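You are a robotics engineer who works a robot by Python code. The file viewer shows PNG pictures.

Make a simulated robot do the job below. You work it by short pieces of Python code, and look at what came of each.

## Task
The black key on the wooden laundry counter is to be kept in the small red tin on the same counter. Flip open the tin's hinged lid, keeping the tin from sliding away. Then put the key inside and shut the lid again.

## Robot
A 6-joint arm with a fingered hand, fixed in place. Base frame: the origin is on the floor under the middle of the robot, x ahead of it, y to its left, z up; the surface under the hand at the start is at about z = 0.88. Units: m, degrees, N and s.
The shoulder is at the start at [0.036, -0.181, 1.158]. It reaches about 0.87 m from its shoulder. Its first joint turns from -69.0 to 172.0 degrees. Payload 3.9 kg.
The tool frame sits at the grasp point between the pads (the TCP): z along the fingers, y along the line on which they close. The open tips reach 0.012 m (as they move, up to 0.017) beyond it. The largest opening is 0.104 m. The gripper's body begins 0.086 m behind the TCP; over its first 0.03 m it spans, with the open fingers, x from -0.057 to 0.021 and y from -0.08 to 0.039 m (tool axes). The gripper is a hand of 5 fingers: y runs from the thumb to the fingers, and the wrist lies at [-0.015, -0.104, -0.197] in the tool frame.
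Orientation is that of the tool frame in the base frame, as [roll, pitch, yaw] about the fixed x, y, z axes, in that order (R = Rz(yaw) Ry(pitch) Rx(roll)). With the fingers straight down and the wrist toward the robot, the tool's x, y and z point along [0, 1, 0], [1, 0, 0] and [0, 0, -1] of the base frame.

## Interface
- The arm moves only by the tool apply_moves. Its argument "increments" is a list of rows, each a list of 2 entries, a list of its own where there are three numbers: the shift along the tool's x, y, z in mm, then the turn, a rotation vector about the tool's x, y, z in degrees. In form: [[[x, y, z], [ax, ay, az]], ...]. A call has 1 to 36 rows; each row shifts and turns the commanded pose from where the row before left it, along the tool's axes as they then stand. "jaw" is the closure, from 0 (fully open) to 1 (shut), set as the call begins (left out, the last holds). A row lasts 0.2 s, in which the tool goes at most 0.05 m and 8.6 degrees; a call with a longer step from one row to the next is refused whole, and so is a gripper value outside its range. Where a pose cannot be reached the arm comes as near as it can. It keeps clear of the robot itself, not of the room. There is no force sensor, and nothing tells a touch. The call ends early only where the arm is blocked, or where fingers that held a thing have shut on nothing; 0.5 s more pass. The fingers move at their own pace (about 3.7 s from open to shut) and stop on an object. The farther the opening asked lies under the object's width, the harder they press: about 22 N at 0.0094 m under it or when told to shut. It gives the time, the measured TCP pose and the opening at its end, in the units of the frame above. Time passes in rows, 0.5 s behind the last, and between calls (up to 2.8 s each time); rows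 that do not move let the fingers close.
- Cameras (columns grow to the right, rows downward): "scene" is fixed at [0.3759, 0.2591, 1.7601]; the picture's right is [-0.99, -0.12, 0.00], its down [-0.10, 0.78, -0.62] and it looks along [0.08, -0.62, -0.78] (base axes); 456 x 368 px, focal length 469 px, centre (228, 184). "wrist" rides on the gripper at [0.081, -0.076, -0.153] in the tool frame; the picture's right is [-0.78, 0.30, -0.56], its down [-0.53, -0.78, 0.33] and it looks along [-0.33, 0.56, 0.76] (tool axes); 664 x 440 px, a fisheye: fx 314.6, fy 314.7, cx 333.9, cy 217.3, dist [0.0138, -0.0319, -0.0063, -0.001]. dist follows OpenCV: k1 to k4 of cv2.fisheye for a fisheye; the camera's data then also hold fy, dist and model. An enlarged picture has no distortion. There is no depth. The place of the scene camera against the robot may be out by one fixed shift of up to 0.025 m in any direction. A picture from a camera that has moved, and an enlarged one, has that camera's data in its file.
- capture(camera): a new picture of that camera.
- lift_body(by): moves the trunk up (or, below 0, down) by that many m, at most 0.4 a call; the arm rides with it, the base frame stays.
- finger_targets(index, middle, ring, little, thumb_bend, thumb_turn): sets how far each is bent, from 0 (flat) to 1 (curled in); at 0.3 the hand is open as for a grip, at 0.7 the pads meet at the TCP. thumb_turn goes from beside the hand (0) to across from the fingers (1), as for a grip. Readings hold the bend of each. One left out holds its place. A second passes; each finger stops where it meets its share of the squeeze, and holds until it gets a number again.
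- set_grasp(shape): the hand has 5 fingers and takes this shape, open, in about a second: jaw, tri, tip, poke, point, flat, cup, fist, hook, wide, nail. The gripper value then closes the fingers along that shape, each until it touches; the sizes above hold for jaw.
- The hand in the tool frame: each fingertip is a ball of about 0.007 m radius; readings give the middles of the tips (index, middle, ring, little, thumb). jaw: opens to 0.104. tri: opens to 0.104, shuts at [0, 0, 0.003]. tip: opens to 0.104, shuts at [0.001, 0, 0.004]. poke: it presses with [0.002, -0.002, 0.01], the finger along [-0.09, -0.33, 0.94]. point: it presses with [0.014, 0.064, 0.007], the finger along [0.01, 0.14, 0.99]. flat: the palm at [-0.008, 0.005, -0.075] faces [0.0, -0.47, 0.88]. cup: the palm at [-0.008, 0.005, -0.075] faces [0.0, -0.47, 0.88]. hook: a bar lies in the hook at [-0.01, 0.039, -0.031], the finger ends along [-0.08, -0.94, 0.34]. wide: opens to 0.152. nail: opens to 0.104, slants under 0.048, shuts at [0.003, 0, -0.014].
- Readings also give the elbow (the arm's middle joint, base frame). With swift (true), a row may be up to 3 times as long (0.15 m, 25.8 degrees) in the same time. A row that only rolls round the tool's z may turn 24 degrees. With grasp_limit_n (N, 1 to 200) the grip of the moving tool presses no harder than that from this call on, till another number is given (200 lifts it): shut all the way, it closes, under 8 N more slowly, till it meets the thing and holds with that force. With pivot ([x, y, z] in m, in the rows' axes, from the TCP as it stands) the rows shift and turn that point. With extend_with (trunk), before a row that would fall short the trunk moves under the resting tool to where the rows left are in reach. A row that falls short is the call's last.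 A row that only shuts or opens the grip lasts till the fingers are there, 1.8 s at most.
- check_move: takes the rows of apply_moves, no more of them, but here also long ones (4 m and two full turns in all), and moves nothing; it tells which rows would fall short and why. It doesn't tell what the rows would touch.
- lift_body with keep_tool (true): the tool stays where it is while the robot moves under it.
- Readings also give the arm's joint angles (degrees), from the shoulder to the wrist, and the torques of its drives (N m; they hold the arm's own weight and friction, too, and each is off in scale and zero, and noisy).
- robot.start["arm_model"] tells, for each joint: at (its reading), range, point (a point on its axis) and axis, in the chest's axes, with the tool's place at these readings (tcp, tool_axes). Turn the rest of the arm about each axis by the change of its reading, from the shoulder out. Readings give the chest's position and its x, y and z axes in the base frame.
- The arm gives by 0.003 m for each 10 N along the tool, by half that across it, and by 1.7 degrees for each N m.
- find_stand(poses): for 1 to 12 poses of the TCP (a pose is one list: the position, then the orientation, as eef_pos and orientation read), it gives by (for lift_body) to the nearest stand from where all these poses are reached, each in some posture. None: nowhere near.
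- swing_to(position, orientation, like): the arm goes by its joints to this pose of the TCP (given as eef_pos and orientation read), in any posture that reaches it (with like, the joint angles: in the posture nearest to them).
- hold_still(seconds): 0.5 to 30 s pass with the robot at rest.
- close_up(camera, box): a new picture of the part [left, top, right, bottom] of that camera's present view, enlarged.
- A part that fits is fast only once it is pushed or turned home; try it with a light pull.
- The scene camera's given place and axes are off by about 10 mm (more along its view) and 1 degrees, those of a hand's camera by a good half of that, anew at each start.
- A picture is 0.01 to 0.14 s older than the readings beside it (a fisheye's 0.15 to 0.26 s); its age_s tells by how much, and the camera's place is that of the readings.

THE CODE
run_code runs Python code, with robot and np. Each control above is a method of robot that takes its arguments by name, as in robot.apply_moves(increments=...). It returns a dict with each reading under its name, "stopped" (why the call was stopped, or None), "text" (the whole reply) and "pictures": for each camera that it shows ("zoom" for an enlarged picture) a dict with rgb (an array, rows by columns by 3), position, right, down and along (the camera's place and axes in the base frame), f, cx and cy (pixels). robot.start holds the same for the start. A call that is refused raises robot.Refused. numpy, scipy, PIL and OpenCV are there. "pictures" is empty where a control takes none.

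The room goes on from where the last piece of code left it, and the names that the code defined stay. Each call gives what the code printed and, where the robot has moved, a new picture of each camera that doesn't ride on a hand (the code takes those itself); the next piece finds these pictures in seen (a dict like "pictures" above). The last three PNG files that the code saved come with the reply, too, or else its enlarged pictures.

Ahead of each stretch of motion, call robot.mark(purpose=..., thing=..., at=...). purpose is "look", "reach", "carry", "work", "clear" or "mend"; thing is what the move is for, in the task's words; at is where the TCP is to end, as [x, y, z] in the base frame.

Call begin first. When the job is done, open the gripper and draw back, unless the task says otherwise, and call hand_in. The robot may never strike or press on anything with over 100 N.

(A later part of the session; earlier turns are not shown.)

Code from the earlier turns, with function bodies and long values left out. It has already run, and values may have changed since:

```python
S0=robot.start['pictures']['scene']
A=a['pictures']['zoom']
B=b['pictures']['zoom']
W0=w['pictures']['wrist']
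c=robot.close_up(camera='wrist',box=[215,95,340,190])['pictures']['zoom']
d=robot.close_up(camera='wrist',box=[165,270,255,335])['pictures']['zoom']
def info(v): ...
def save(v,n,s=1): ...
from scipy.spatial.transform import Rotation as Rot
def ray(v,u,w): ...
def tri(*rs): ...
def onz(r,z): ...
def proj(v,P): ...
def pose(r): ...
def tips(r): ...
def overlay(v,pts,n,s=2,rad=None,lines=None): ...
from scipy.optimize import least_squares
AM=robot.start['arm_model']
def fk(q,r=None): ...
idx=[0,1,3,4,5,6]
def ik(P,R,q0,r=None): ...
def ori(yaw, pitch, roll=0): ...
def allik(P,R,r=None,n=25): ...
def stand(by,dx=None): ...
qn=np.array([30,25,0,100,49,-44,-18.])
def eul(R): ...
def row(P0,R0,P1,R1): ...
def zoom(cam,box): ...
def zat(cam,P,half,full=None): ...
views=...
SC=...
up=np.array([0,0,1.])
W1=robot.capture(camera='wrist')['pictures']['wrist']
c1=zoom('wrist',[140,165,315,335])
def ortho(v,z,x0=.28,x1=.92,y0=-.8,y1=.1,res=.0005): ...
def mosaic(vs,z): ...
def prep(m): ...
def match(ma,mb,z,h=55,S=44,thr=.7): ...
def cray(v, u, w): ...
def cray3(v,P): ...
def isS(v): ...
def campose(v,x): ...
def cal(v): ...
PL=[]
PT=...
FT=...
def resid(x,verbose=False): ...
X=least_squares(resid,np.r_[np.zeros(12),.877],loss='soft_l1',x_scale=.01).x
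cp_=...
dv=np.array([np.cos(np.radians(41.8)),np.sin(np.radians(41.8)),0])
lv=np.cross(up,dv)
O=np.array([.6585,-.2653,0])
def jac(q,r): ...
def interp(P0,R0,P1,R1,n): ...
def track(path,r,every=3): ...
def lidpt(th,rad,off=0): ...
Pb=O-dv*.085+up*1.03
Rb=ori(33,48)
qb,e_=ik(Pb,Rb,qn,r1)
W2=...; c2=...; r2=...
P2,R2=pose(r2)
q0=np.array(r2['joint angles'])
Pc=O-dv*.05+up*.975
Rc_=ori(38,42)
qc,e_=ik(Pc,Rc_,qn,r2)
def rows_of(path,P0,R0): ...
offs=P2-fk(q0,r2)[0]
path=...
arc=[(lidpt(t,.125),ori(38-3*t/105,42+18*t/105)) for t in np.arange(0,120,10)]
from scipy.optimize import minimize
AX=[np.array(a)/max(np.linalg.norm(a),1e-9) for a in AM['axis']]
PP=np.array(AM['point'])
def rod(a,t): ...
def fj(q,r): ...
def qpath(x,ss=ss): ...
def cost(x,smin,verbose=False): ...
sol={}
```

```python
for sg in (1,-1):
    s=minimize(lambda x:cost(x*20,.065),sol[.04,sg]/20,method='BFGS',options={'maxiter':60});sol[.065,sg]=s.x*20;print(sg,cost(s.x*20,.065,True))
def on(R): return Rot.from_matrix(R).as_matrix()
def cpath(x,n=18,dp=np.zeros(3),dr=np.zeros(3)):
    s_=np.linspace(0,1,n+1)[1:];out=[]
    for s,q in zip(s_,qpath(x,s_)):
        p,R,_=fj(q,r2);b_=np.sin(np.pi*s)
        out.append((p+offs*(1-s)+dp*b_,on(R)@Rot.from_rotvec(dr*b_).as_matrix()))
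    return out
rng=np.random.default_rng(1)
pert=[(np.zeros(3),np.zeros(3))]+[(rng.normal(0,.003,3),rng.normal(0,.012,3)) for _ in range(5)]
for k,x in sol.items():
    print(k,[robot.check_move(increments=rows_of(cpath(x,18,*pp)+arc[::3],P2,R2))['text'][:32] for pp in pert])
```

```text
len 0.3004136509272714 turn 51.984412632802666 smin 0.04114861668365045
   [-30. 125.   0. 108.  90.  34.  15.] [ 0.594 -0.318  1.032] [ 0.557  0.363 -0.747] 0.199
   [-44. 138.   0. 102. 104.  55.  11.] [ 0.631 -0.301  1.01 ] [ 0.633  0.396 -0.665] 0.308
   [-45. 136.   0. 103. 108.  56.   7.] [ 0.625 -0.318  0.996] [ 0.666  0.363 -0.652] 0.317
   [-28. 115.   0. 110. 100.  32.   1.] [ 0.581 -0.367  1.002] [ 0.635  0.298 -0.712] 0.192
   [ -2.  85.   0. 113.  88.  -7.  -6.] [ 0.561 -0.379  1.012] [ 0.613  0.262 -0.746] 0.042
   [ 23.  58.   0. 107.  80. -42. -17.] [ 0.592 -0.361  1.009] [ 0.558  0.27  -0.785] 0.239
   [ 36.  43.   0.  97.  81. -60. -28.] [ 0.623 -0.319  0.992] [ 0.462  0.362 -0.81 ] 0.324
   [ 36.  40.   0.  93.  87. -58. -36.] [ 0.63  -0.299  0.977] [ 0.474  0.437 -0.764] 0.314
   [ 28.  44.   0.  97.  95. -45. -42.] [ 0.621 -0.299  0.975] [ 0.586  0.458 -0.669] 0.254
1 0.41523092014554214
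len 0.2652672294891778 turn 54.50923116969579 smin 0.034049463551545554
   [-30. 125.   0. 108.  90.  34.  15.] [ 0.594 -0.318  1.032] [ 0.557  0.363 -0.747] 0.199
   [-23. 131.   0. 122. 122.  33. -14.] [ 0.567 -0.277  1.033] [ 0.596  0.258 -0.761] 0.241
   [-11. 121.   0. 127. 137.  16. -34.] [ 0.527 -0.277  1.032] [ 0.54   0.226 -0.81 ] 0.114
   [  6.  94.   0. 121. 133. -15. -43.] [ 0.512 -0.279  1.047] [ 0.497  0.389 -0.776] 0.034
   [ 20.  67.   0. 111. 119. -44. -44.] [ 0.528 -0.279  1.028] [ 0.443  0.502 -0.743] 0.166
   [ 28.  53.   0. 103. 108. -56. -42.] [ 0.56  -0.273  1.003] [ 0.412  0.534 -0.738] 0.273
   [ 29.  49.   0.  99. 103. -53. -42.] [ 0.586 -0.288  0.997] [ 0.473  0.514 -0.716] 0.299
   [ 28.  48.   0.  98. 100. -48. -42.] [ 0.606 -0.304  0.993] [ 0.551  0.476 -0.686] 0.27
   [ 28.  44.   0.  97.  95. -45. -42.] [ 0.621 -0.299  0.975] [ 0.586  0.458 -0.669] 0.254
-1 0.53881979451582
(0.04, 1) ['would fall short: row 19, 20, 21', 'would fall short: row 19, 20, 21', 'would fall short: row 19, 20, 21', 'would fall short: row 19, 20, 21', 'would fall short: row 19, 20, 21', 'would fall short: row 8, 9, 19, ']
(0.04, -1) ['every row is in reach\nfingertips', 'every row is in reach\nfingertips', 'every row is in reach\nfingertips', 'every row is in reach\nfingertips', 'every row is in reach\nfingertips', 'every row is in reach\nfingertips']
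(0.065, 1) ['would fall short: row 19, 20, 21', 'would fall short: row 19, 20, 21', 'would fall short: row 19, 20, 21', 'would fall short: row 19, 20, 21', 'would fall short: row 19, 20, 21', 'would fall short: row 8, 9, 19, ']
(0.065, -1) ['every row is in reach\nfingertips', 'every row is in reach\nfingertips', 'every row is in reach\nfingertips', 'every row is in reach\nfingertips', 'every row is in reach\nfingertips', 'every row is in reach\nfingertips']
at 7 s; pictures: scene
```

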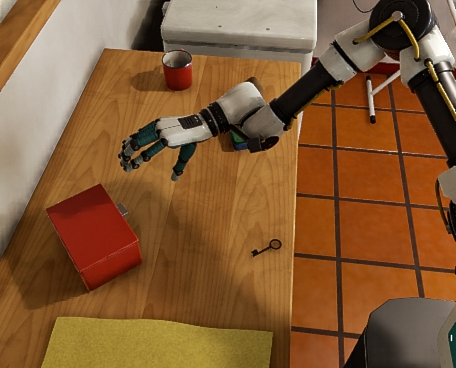

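```python
path=cpath((sol[.04,-1]+sol[.065,-1])/2,18)
print(robot.check_move(increments=rows_of(path+arc[::3],P2,R2))['text'][:40])
robot.mark(purpose='reach',thing="the tab of the tin's lid",at=list(Pc))
r=r3=robot.apply_moves(increments=rows_of(path,P2,R2),jaw=.78);print(r['text']);print(Pc,eul(Rc_))
W3=robot.capture(camera='wrist')['pictures']['wrist'];save(W3,'w',1.5)
```

```text
every row is in reach
fingertips at the 
time_s: 11.1
eef_pos: [0.6235, -0.3004, 0.9741]
orientation: [132.0, -0.1, 127.9]
grip_width: 0.0228
shape: jaw
bend: [0.62, 0.61, 0.61, 0.61, 0.62, 1.0]
fingertips: [[0.0063, 0.0181, 0.0041], [-0.0108, 0.0171, 0.0046], [-0.0266, 0.0188, -0.0005], [-0.0429, 0.0208, -0.0119], [-0.0001, -0.0203, 0.0023]]
joint angles: [28.3, 43.6, 0.0, 97.6, 94.2, -45.2, -41.4]
joint torques: [12.49, 9.14, -0.43, 4.78, 0.14, 0.78, -0.09]
elbow: [0.1538, -0.4078, 0.9496]
joints allow a turn about the tool's z of: [140.0, -90.0]
trunk travel left (down, up): [-0.266, 0.192]
chest position: [-0.003, -0.0039, 1.1611]
chest axes: [[0.9951, 0.0004, -0.0988], [0.0, 1.0, 0.0035], [0.0988, -0.0035, 0.9951]]
[ 0.621 -0.299  0.975] [np.float64(132.0), np.float64(0.0), np.float64(128.0)]
at 11 s; pictures: scene, w.png
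```

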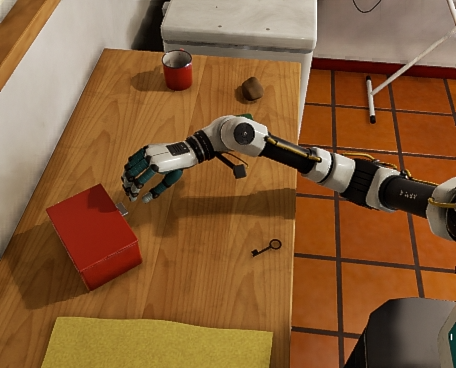

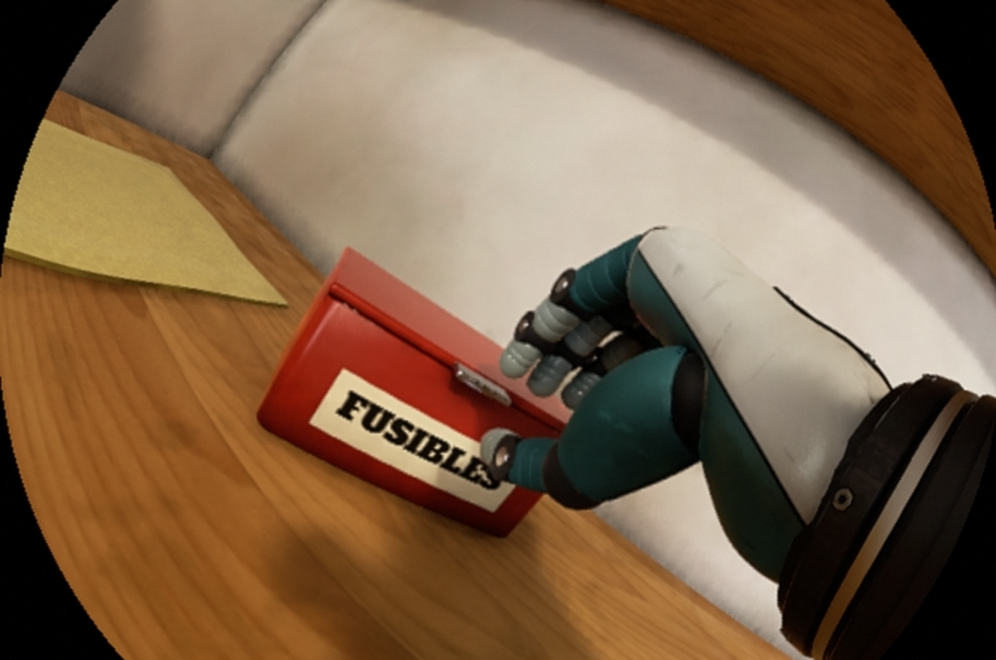

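```python
c3=zoom('wrist',[195,200,365,360]);
tabpts=[O+dv*a_+lv*b_+up*z_ for a_ in (-.0135,) for b_ in (-.0145,.0165) for z_ in (.968,.964)]
overlay(cal(c3),list(tips(r3))+tabpts,'c',2)
h3=zoom('scene',[105,155,181,216]);overlay(cal(h3),list(tips(r3)),'f1',2.5,.007)
T=tips(r3);print(np.c_[(T-O)@dv,(T-O)@lv,T[:,2]].round(4))
```

```text
[[-0.034  0.002  0.985]
 [-0.035 -0.015  0.984]
 [-0.039 -0.03   0.988]
 [-0.047 -0.046  0.997]
 [-0.061 -0.002  0.958]]
at 11 s; pictures: c.png, f1.png
```

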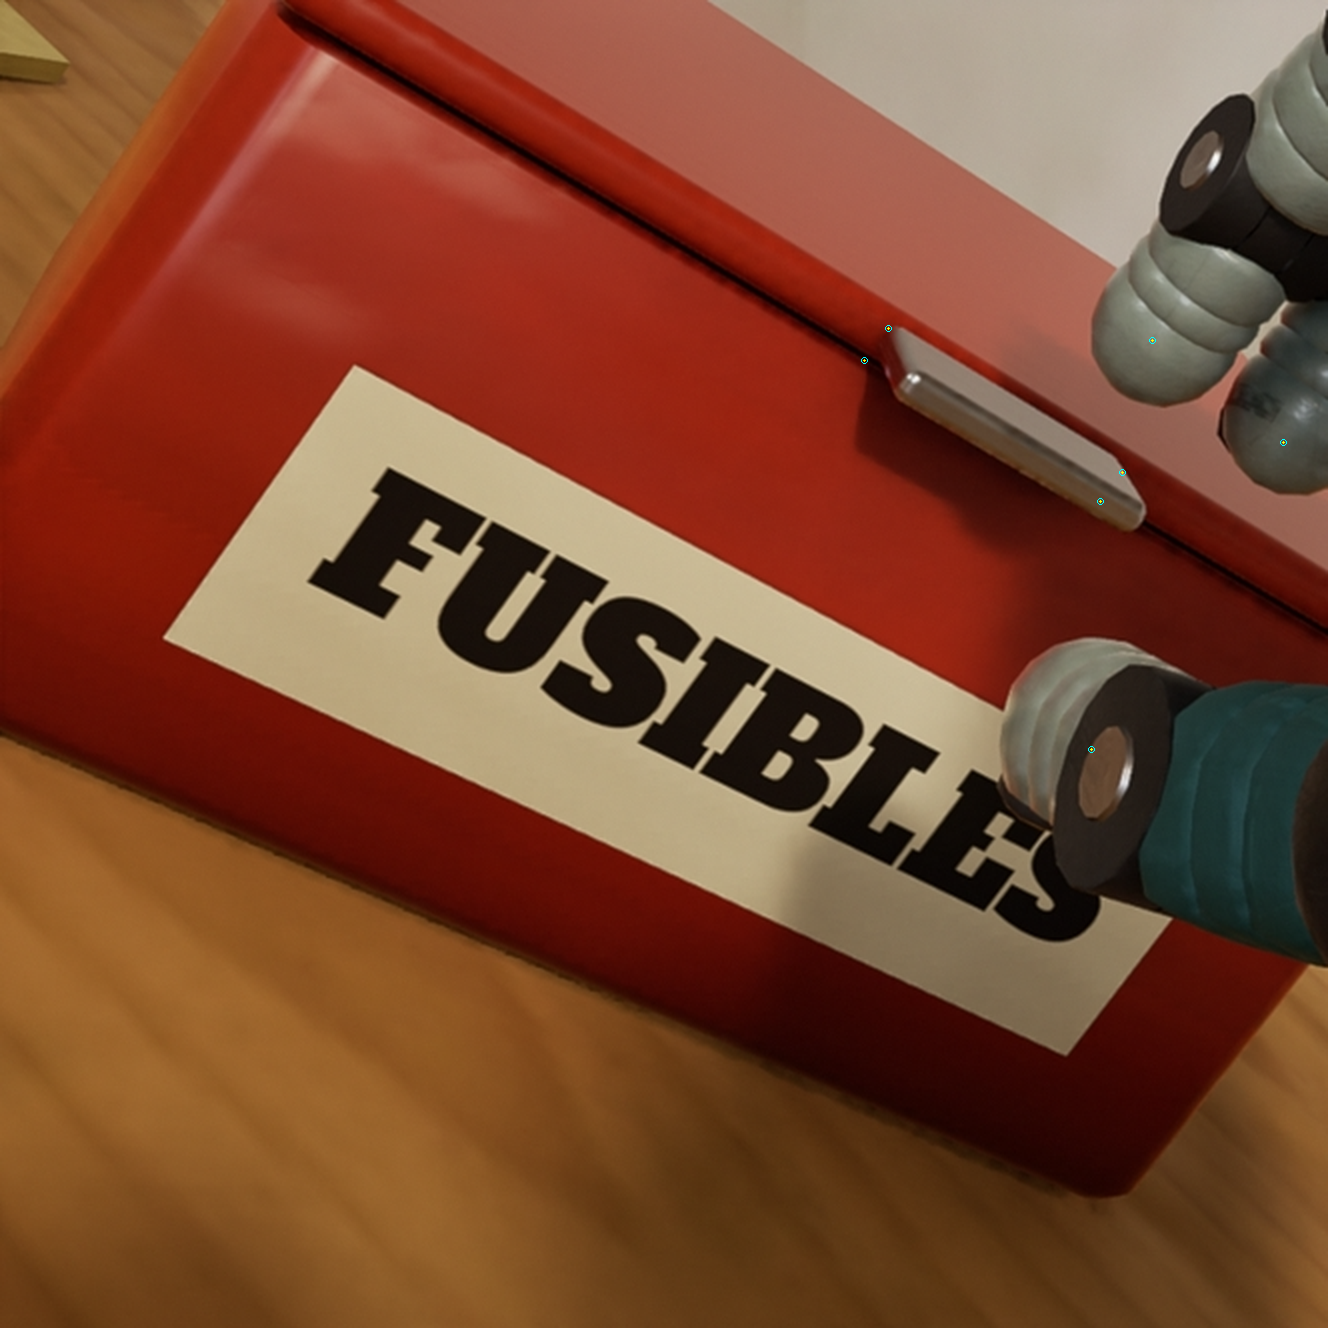

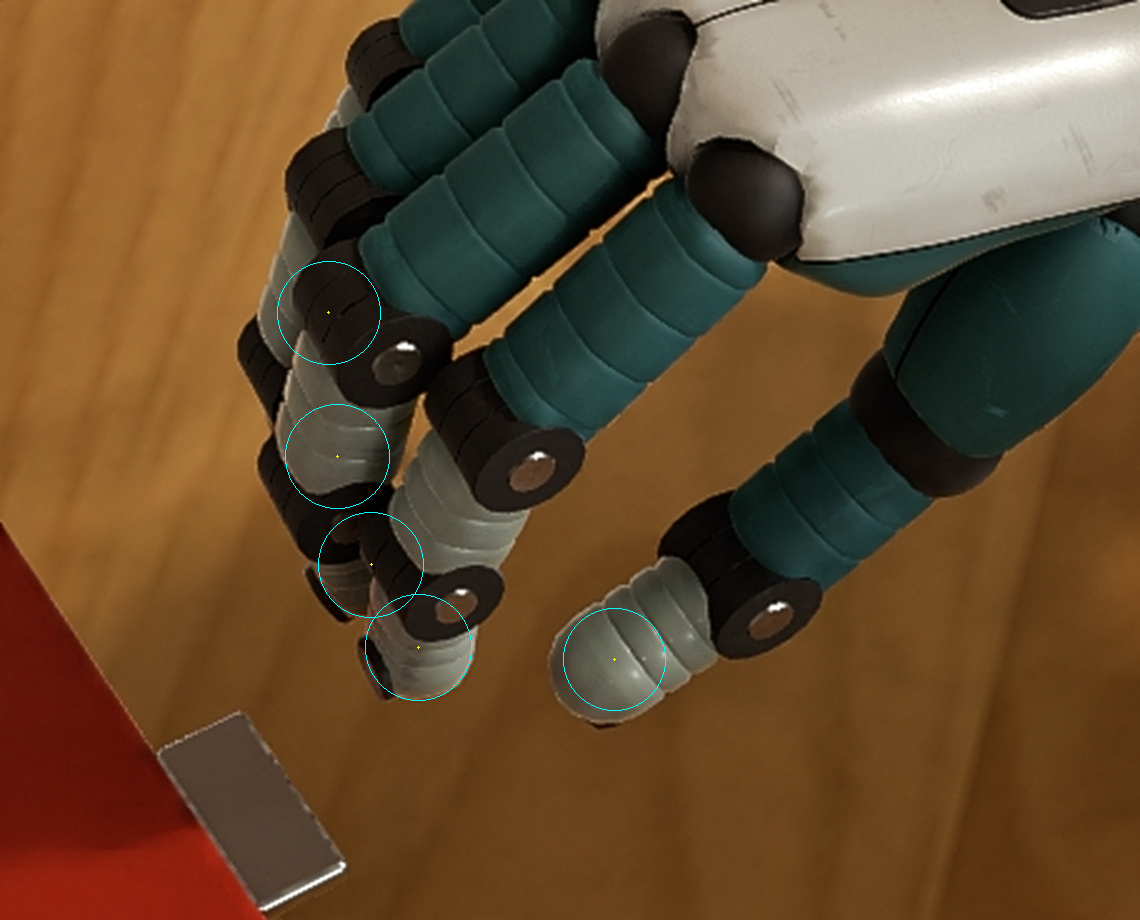

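```python
for k,p2,p3 in (('L1',(454,505),(355,365)),('L2',(1070,756),None),('L3',(962,886),(1067,1056)),('L4',(339,668),(163,637)),('tabO-',(987,585),(1148,508)),('tabO+',(817,514),(908,373)),('tabI-',(977,540),(1111,452)),('tabI+',(819,468),(895,324))):
    PT[k].append((c2,p2[0]/2,p2[1]/2))
    if p3: PT[k].append((c3,p3[0]/2,p3[1]/2))
PT['cloth']=[(c,45/2,256/2),(c1,238/2,235/2),(c2,309/2,143/2),(c3,67/2,64/2)]
FT+=[(h3,419/2.5,648/2.5,tips(r3)[0]),(h3,610/2.5,662/2.5,tips(r3)[4]),(c3,1163/2,335/2,tips(r3)[0]),(c3,1296/2,425/2,tips(r3)[1])]
views[3]={'r':r3,'w':[zat('wrist',[x,y,.88],70,W3) for x,y in ((.58,-.3),(.58,-.2),(.6,-.1))]}
def cmos(i,z=.882): return mosaic([cal(v) for v in views[i]['w']],z)
mS=mosaic([cal(v) for v in SC],.882)
for i,Wv in ((2,W2),(3,W3)):
    M=match(mS,cmos(i),.882);print(len(M))
    if M: PL.append((S0,np.array([cray3(cal(S0),p) for p,_ in M]),Wv,np.array([cray3(cal(Wv),p) for _,p in M])))
WV=[W0,W1,W2,W3]
def campose(v,x):
    Rc=np.array([v['right'],v['down'],v['along']]).T
    if isS(v): k=x[0:6]
    else:
        k=x[6:12].copy()
        for i,Wv in enumerate(WV):
            if len(x)>13+6*i and np.linalg.norm(Wv['position']-v['position'])<.002: k=k+x[13+6*i:19+6*i]
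    return np.array(v['position'])+Rc@k[:3],Rc@Rot.from_rotvec(k[3:]).as_matrix()
def fit():
    global X
    x0=np.zeros(13+6*len(WV));x0[:len(X)]=X
    X=least_squares(lambda x:np.r_[resid(x),(x[13:].reshape(-1,6)/np.r_[[.0003]*3,[np.radians(.07)]*3]).ravel()],x0,loss='soft_l1',f_scale=2,x_scale=.01).x
    print(X[:3]*1000,np.degrees(X[3:6]),X[6:9]*1000,np.degrees(X[9:12]),X[12]);print(X[13:].reshape(-1,6)*np.r_[[1000]*3,[57.3]*3]);resid(X,True)
fit()
for k,obs in list(PT.items())+list(cp_.items()):
    P,_=tri(*[ray(cal(v),u,w_) for v,u,w_ in obs]);print(k,np.round([(P-O)@dv,(P-O)@lv,P[2]],4).tolist())
```

```text
37
13
[ 0.794 20.876 29.535] [0.845 0.118 0.067] [-4.867  4.867 -2.658] [ 0.29  -0.305  0.217] 0.8792436355860223
[[-0.159 -0.283 -0.057  0.078 -0.091 -0.042]
 [ 0.622  0.893  0.174 -0.048  0.063  0.004]
 [ 0.251  0.222  0.203 -0.411  0.568 -0.016]
 [-1.094 -0.632 -0.365  0.193 -0.24   0.059]]
plane [ 0.027 -0.083] [0.156 0.259]
plane [ 0.005 -0.007] [0.068 0.354]
plane [-0.018 -0.038] [0.142 0.285]
plane [0.026 0.277] [0.14  0.348]
plane [-0.245  0.259] [0.106 0.23 ]
L1 [0.6204, -0.2223, 0.9326] [0.0002, 0.0003, 0.0001, 0.0004]
L2 [0.6997, -0.3117, 0.9326] [0.0003, 0.0002, 0.0003]
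L3 [0.6999, -0.312, 0.8974] [0.0007, 0.0004, 0.0003, 0.0001]
L4 [0.6201, -0.2224, 0.8978] [0.0001, 0.0002, 0.0001, 0.0003]
tabO- [0.6599, -0.2873, 0.9655] [0.0004, 0.0002, 0.0003, 0.0001, 0.0004]
tabO+ [0.639, -0.2639, 0.9646] [0.0003, 0.0002, 0.0004, 0.0003, 0.0003]
tabI- [0.6691, -0.2789, 0.9657] [0.0002, 0.0003, 0.0001, 0.0002, 0.0005]
tabI+ [0.6488, -0.2558, 0.9651] [0.0003, 0.0001, 0.0001, 0.0, 0.0005]
cloth [0.7368, -0.067, 0.8847] [0.0003, 0.0003, 0.0007, 0.0002]
tip [ 0.469  0.584 -0.675]
tip [-0.645 -0.076  0.231]
tip [ 0.912 -0.214  0.553]
tip [-0.312 -0.754  0.603]
tip [-0.383 -0.266 -0.215]
tip [-0.682 -0.574 -0.27 ]
tip [-0.505 -0.265 -0.279]
tip [ 0.251 -0.097  0.158]
tip [ 0.609  0.396 -0.101]
tip [-0.225  0.938  0.163]
tip [-0.126  1.454  1.044]
L1 [0.0, 0.0575, 0.9328]
L2 [-0.0011, -0.0613, 0.9334]
L3 [-0.0009, -0.0618, 0.8981]
L4 [-0.0003, 0.0577, 0.898]
tabO- [-0.0137, -0.0172, 0.9655]
tabO+ [-0.0137, 0.0141, 0.9646]
tabI- [-0.0012, -0.0171, 0.9657]
tabI+ [-0.0009, 0.0136, 0.9651]
cloth [0.1901, 0.0958, 0.8849]
F- [-0.0011, -0.0858, 0.9671]
F+ [-0.0006, 0.0844, 0.9657]
B+ [0.1196, 0.0833, 0.9654]
B- [0.1182, -0.0874, 0.9666]
at 11 s; pictures: 121_zoom.png, 122_zoom.png, 123_zoom.png
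```

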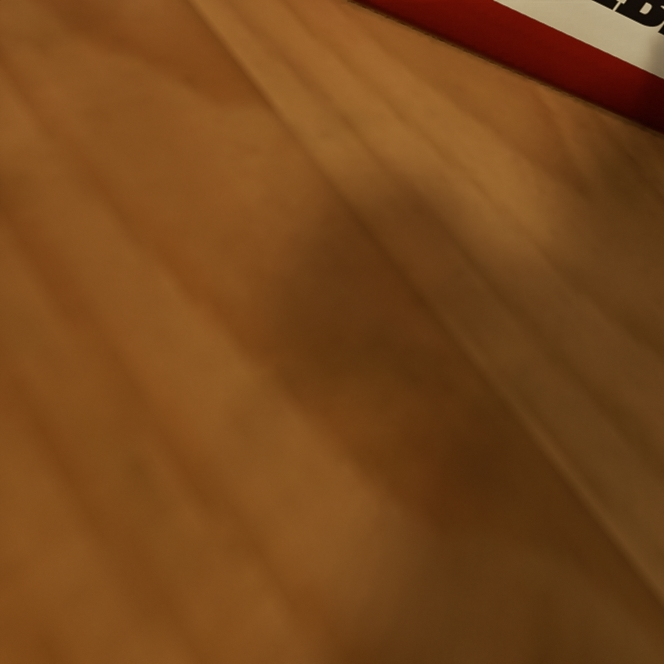

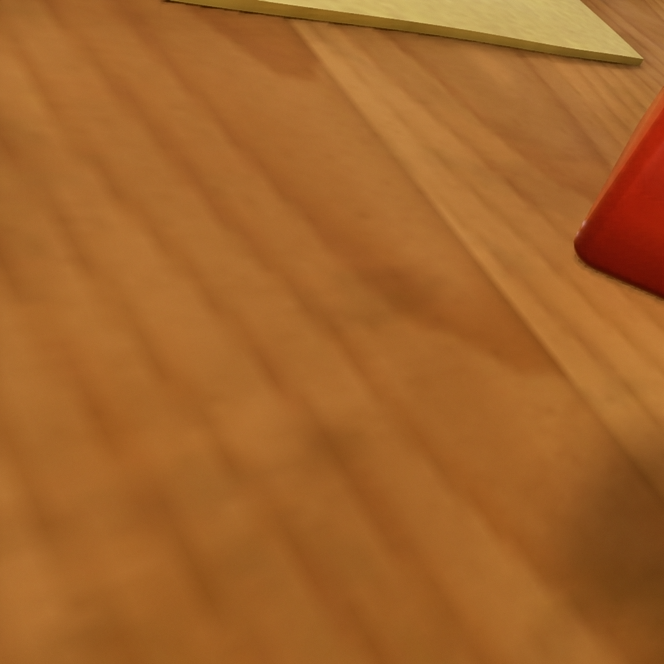

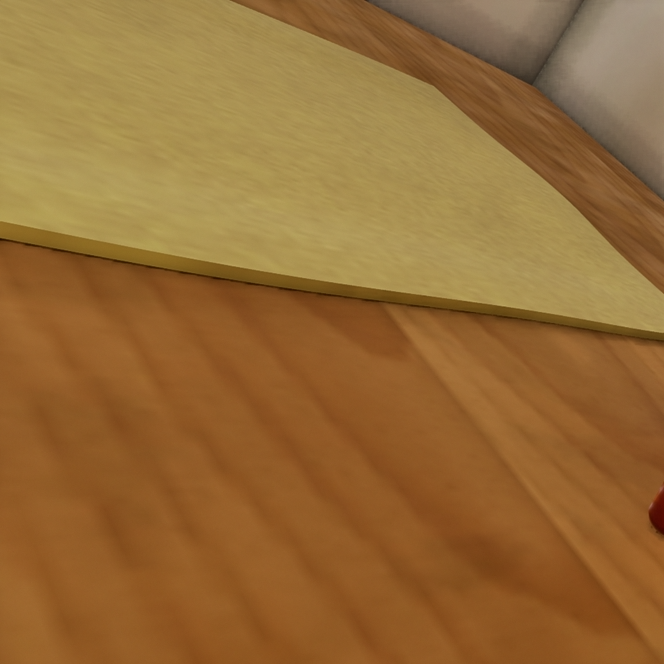

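```python
O=O+dv*(-.0006)+lv*(-.0018)
dv=np.array([np.cos(np.radians(41.3)),np.sin(np.radians(41.3)),0]);lv=np.cross(up,dv)
Hh=O+dv*.120+up*.9615
def tin(P): P=np.atleast_2d(P);return np.c_[(P-O)@dv,(P-O)@lv,P[:,2]].round(4).tolist()
TH=np.array(r3['fingertips'][4])
def smooth(P0,R0,P1,R1,n):
    rv=Rot.from_matrix(R0.T@R1).as_rotvec();t=np.linspace(0,1,n+1)[1:];s_=t*t*(3-2*t)
    return [(P0+(np.array(P1)-P0)*s,R0@Rot.from_rotvec(rv*s).as_matrix()) for s in s_]
P3,R3=pose(r3)
Rg=ori(38,42);Pg=O-dv*.012+up*.951-Rg@TH
path=smooth(P3,R3,Pg,Rg,6)
path=[(np.r_[P[:2],P3[2]+(Pg[2]-P3[2])*min(1,(i+1)/3)],R) for i,(P,R) in enumerate(path)]
robot.mark(purpose='reach',thing="the tab of the tin's lid",at=list(Pg))
r=r4=robot.apply_moves(increments=rows_of(path,P3,R3));print(r['eef_pos'],Pg.round(4).tolist(),r['orientation'],r['joint angles'],r['joint torques']);print(tin(tips(r)))
tabpts=[O+dv*a_+lv*b_+up*z_ for a_ in (-.0135,) for b_ in (-.0157,.0157) for z_ in (.9655,.9615)]
c4=zoom('wrist',[280,215,390,325]);overlay(cal(c4),list(tips(r))+tabpts,'c',1.5)
h4=zoom('scene',[90,170,166,231]);overlay(cal(h4),list(tips(r))+tabpts,'f1',2.5)
```

```text
[0.6579, -0.2683, 0.9688] [0.6595, -0.2676, 0.9676] [131.9, -0.1, 128.0] [34.4, 33.2, 0.0, 92.9, 84.2, -49.9, -41.3] [13.64, 7.78, -0.73, 5.8, 0.08, 0.88, -0.02]
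[[0.0136, 0.0053, 0.9795], [0.0124, -0.0117, 0.9784], [0.0088, -0.0273, 0.9831], [0.0007, -0.0432, 0.9922], [-0.0137, 0.0006, 0.9522]]
at 13 s; pictures: scene, c.png, f1.png
```

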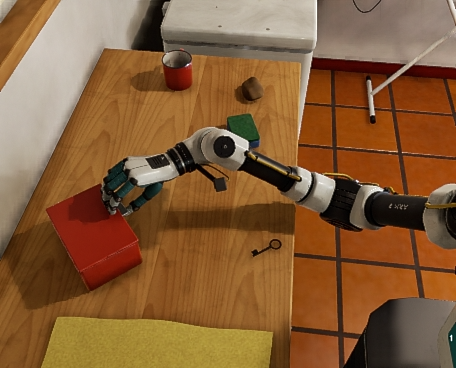

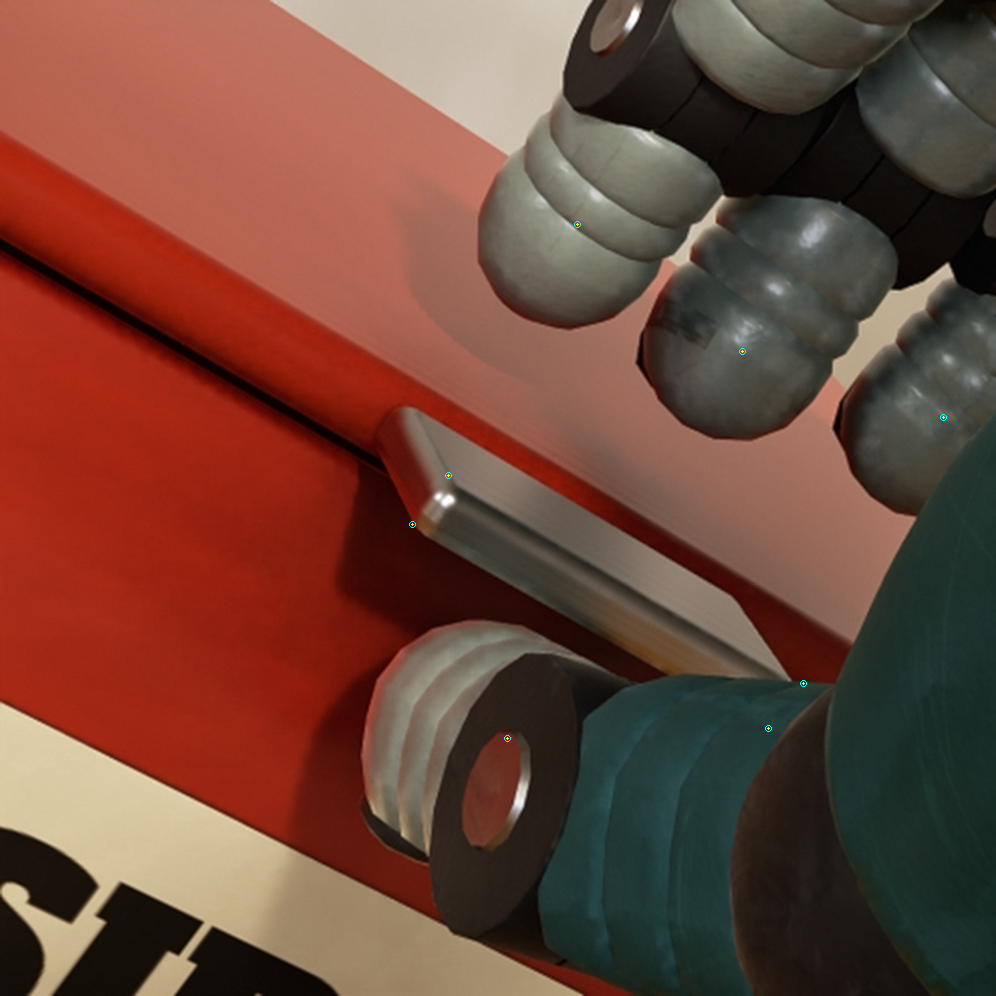

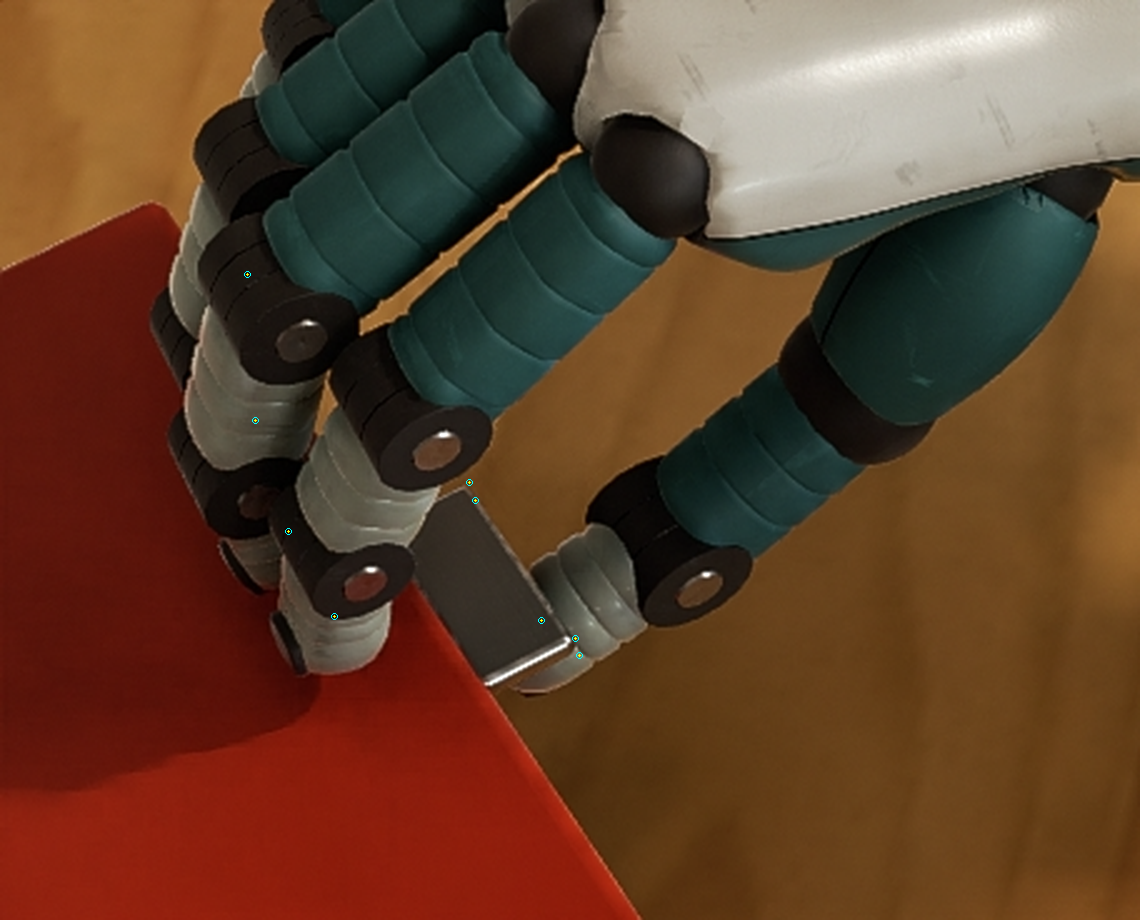

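```python
CMD=(np.array([.6585,-.2681,.9682]),Rg)
def go(path,**kw):
    global CMD
    r=robot.apply_moves(increments=rows_of(path,*CMD),**kw)
    CMD=(np.array(path[-1][0]),path[-1][1])
    P,R=pose(r)
    print('stopped',r['stopped'],'pos',r['eef_pos'],'err mm',((P-CMD[0])*1000).round(1),'deg',np.degrees(Rot.from_matrix(CMD[1].T@R).as_rotvec()).round(1),'w',r['grip_width']);print(r['joint angles'],r['joint torques'],r['elbow'])
    if r['stopped']: print(r['text'])
    return r
def lidpose(th,rho=None,off=-.0083):
    rho=np.interp(th,[0,7,20,60,90],[.131,.131,.124,.116,.109]) if rho is None else rho
    R=ori(np.interp(th,[0,100],[38,36]),np.interp(th,[0,25,100],[42,42,64]))
    return lidpt(th,rho,off)-R@TH,R
path=[lidpose(t) for t in (-.5,.5,2,4,7,11,16,21,25)]
print(robot.check_move(increments=rows_of(path+[lidpose(t) for t in range(35,121,10)],*CMD))['text'])
robot.mark(purpose='work',thing="the tin's hinged lid",at=list(lidpose(100)[0]))
r=r5=go(path)
def lidlines(th):
    L=[[lidpt(th,rr,o)+lv*b_ for rr,b_ in ((0,.085),(.12,.085),(.12,-.085),(0,-.085),(0,.085))] for o in (-.001,.005)]
    L.append([lidpt(th,rr,.002)+lv*b_ for rr,b_ in ((.12,.016),(.134,.016),(.134,-.016),(.12,-.016))])
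    L.append([O+lv*b_+up*z_ for b_,z_ in ((.0595,.9328),(-.0595,.9328),(-.0595,.8978),(.0595,.8978),(.0595,.9328))])
    return L
def look(th,box=[20,130,180,300]):
    global hs,wf,cw
    hs=zoom('scene',box);overlay(cal(hs),[],'f1',2.2,lines=lidlines(th)[:3])
    wf=robot.capture(camera='wrist')['pictures']['wrist'];
    L=[[p+(q-p)*s for p,q in zip(l[:-1],l[1:]) for s in np.linspace(0,1,8)] for l in lidlines(th)]
    overlay(cal(wf),[],'w',2,lines=L)
look(25)
```

```text
every row is in reach
fingertips at the last pose, as now bent (base frame): [[0.802, -0.136, 1.079], [0.812, -0.15, 1.079], [0.821, -0.163, 1.084], [0.827, -0.178, 1.095], [0.778, -0.161, 1.064]]
stopped None pos [0.6711, -0.2561, 1.0224] err mm [-1.3  0.3 -0.2] deg [-0.2 -0.   0.1] w 0.0243
[41.0, 30.4, 0.0, 94.2, 76.3, -54.4, -33.1] [14.48, 6.32, -0.37, 6.05, 0.2, 1.13, -0.05] [0.2255, -0.3479, 0.9417]
at 15 s; pictures: scene, f1.png, w.png
```

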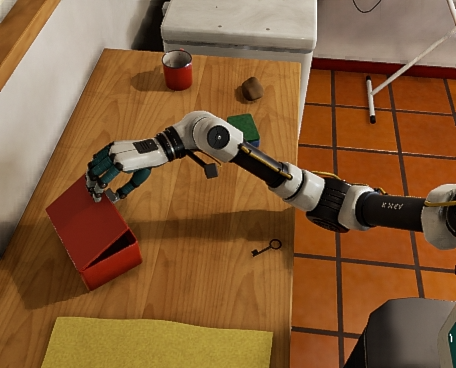

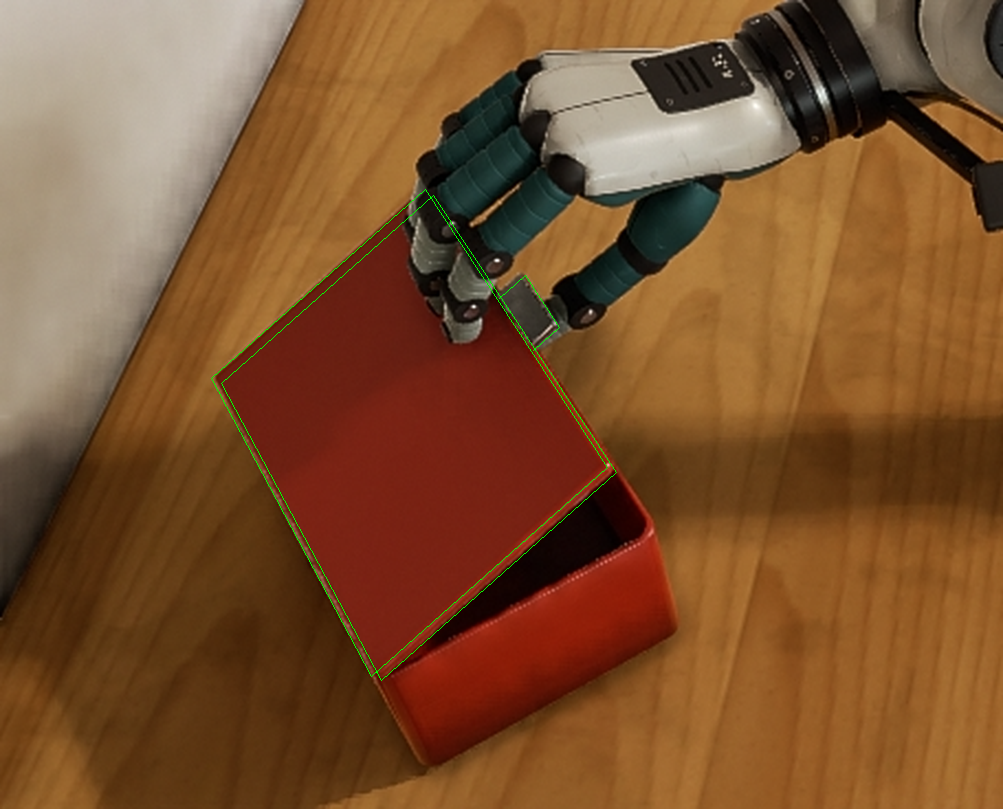

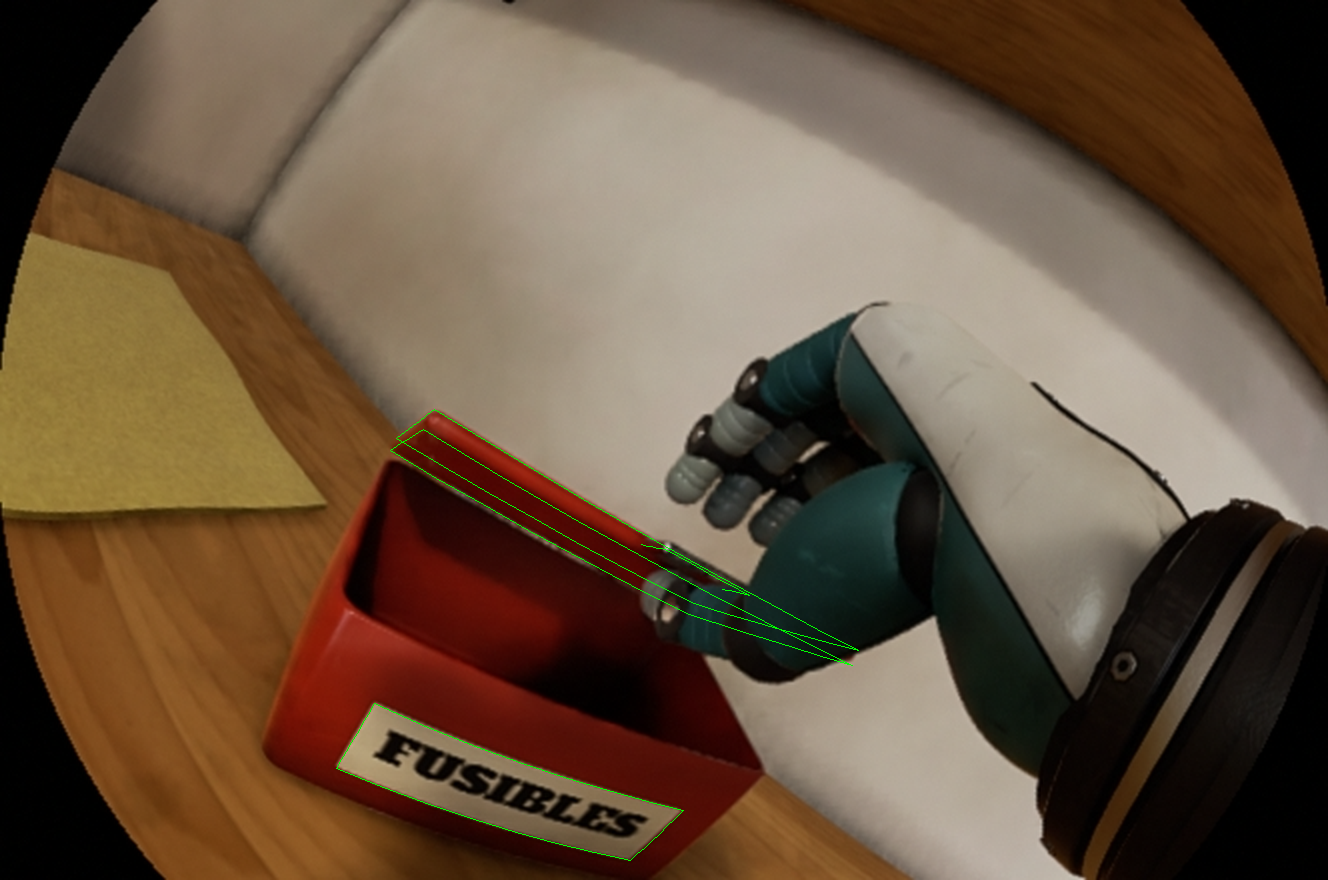

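```python
path=[lidpose(t) for t in (29,35,42,50,58,66,74,81,87,92,96,98)]
r=r6=go(path)
look(98,[10,125,170,300])
```

```text
stopped None pos [0.7669, -0.1732, 1.0827] err mm [-1.5 -0.1  1. ] deg [-0.1 -0.4  0.4] w 0.024
[75.1, 6.3, 0.0, 60.3, 39.0, -75.7, -30.6] [20.37, -0.2, -0.74, 6.74, 0.04, 1.01, -0.1] [0.3549, -0.2189, 1.0711]
at 18 s; pictures: scene, f1.png, w.png
```

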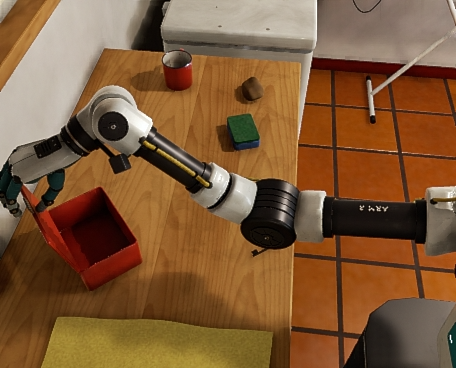

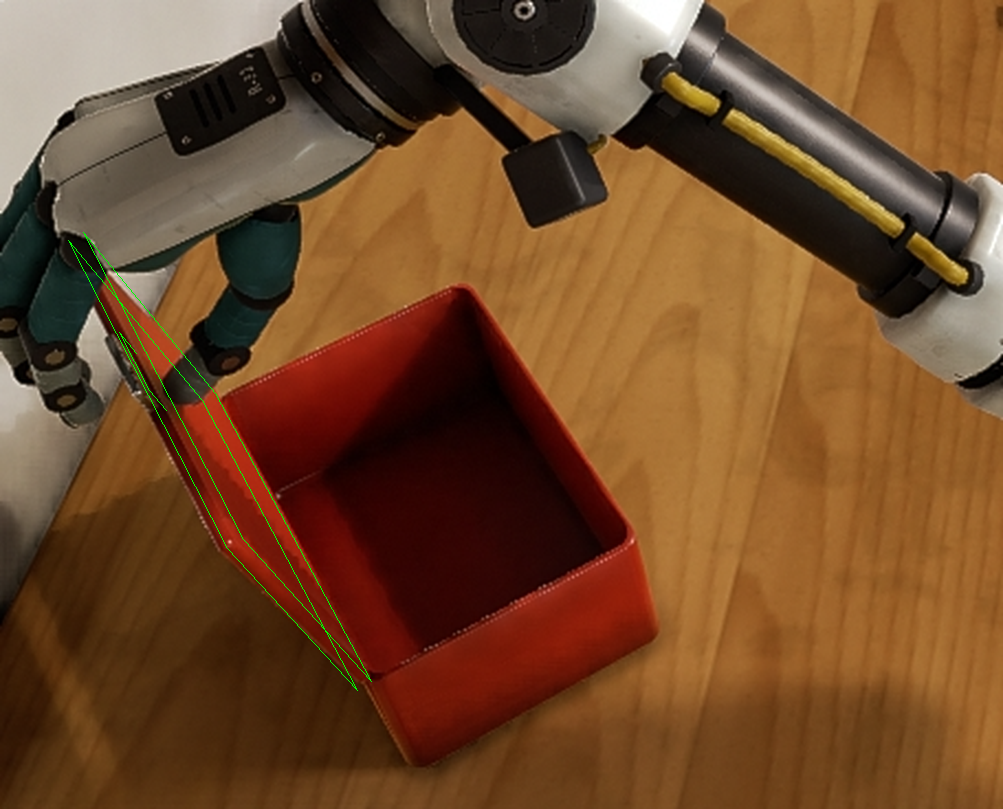

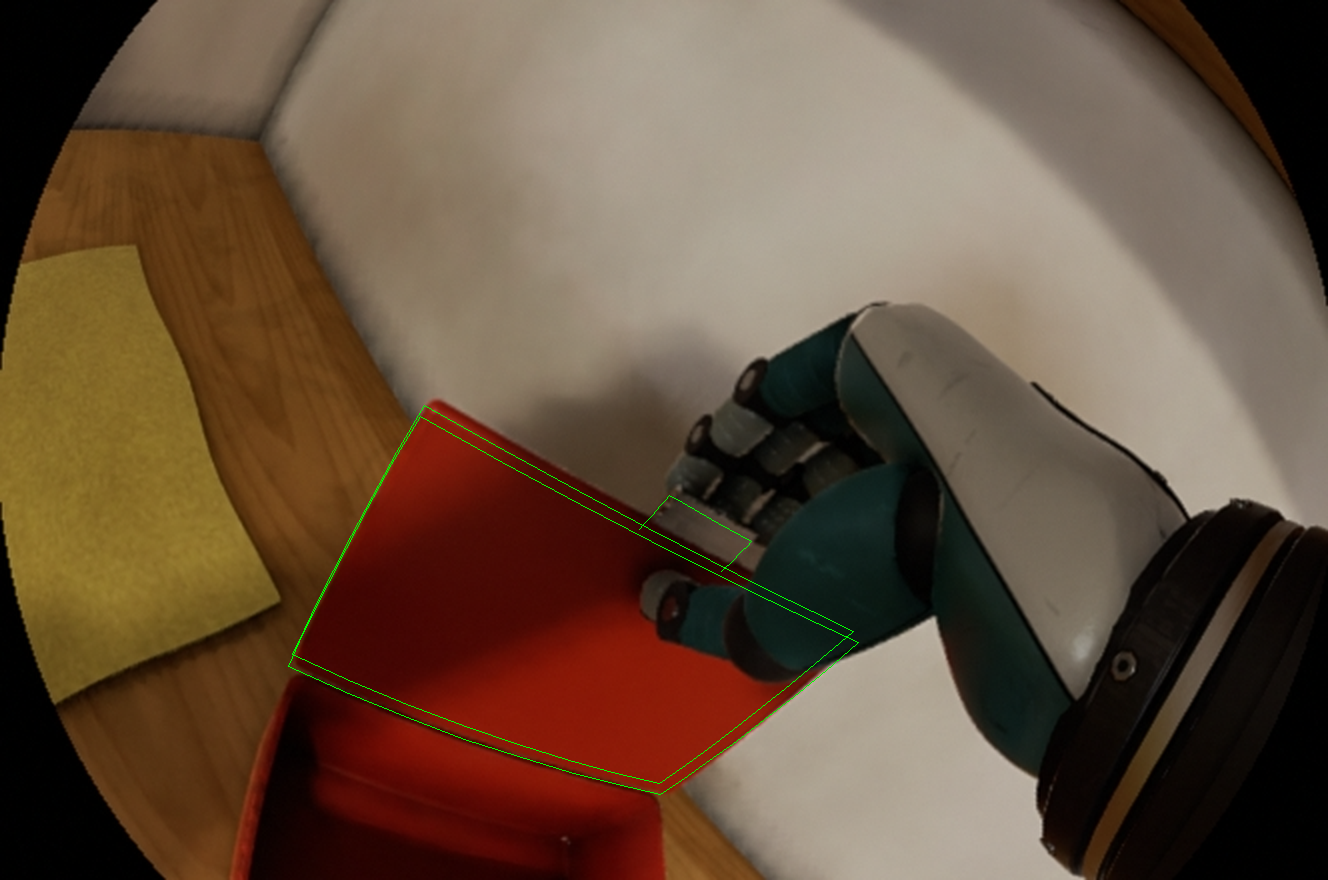

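```python
P3,R3=pose(r3)
for k,a_,b_ in (('iDIP',(456,607),(523,326)),('iPIP',(531,470),(562,285)),('tIP',(770,621),(502,456)),('tMCP',(925,420),(578,468)),('tmid',(1020,340),(635,425)),('mPIP',(398,365),None)):
    if b_: P,er=tri(ray(cal(h3),a_[0]/2.5,a_[1]/2.5),ray(cal(W3),b_[0]/1.5,b_[1]/1.5));print(k,(R3.T@(P-P3)).round(4).tolist(),er)
def ontool(v,u,w_,r,x):
    P,R=pose(r);o,D=ray(cal(v),u,w_);o=R.T@(o-P);D=R.T@D;return (o+D*(x-o[0])/D[0]).round(4).tolist()
print('mPIP',ontool(h3,398/2.5,365/2.5,r3,.002),'tMCP',ontool(h3,925/2.5,420/2.5,r3,.003))
print('thumb base',ontool(hs,262/2.2,212/2.2,r6,.005),'thumb mid',ontool(hs,258/2.2,255/2.2,r6,.005))
for k,p1,p2 in (('ring',(274,173),(346,389)),('keytip',(138,247),(319,187)),('bit1',(156,206),(367,229)),('bit2',(128,221),(361,190))):
    P,er=tri(ray(cal(B),*p1),ray(cal(d),*p2));print(k,P.round(4).tolist(),er)
oB,_=ortho(cal(B),.884,.315,.415,-.33,-.23,.000125);od,_=ortho(cal(d),.884,.315,.415,-.33,-.23,.000125)
save((255*(np.hstack([oB,od])/255.)**.6).astype(np.uint8),'o')
A2=zoom('scene',[30,170,170,300]);save(np.hstack([A['rgb'],A2['rgb']]),'a',1.5)
```

```text
iDIP [0.0156, 0.0275, -0.0094] [0.0005, 0.0005]
iPIP [0.0177, 0.0353, -0.034] [0.0006, 0.0006]
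tIP [0.0098, -0.0292, -0.0161] [0.0006, 0.0006]
tMCP [0.0032, -0.0349, -0.0497] [0.0007, 0.0007]
tmid [0.0099, -0.0291, -0.0727] [0.0019, 0.0019]
mPIP [0.002, 0.0504, -0.0346] tMCP [0.003, -0.0344, -0.0503]
thumb base [0.005, -0.0272, -0.087] thumb mid [0.005, -0.0297, -0.0663]
ring [0.3391, -0.2787, 0.8841] [0.0004, 0.0004]
keytip [0.3839, -0.2445, 0.882] [0.0003, 0.0003]
bit1 [0.3793, -0.2619, 0.8817] [0.0, 0.0]
bit2 [0.3883, -0.255, 0.8812] [0.0001, 0.0001]
at 18 s; pictures: o.png, a.png
```

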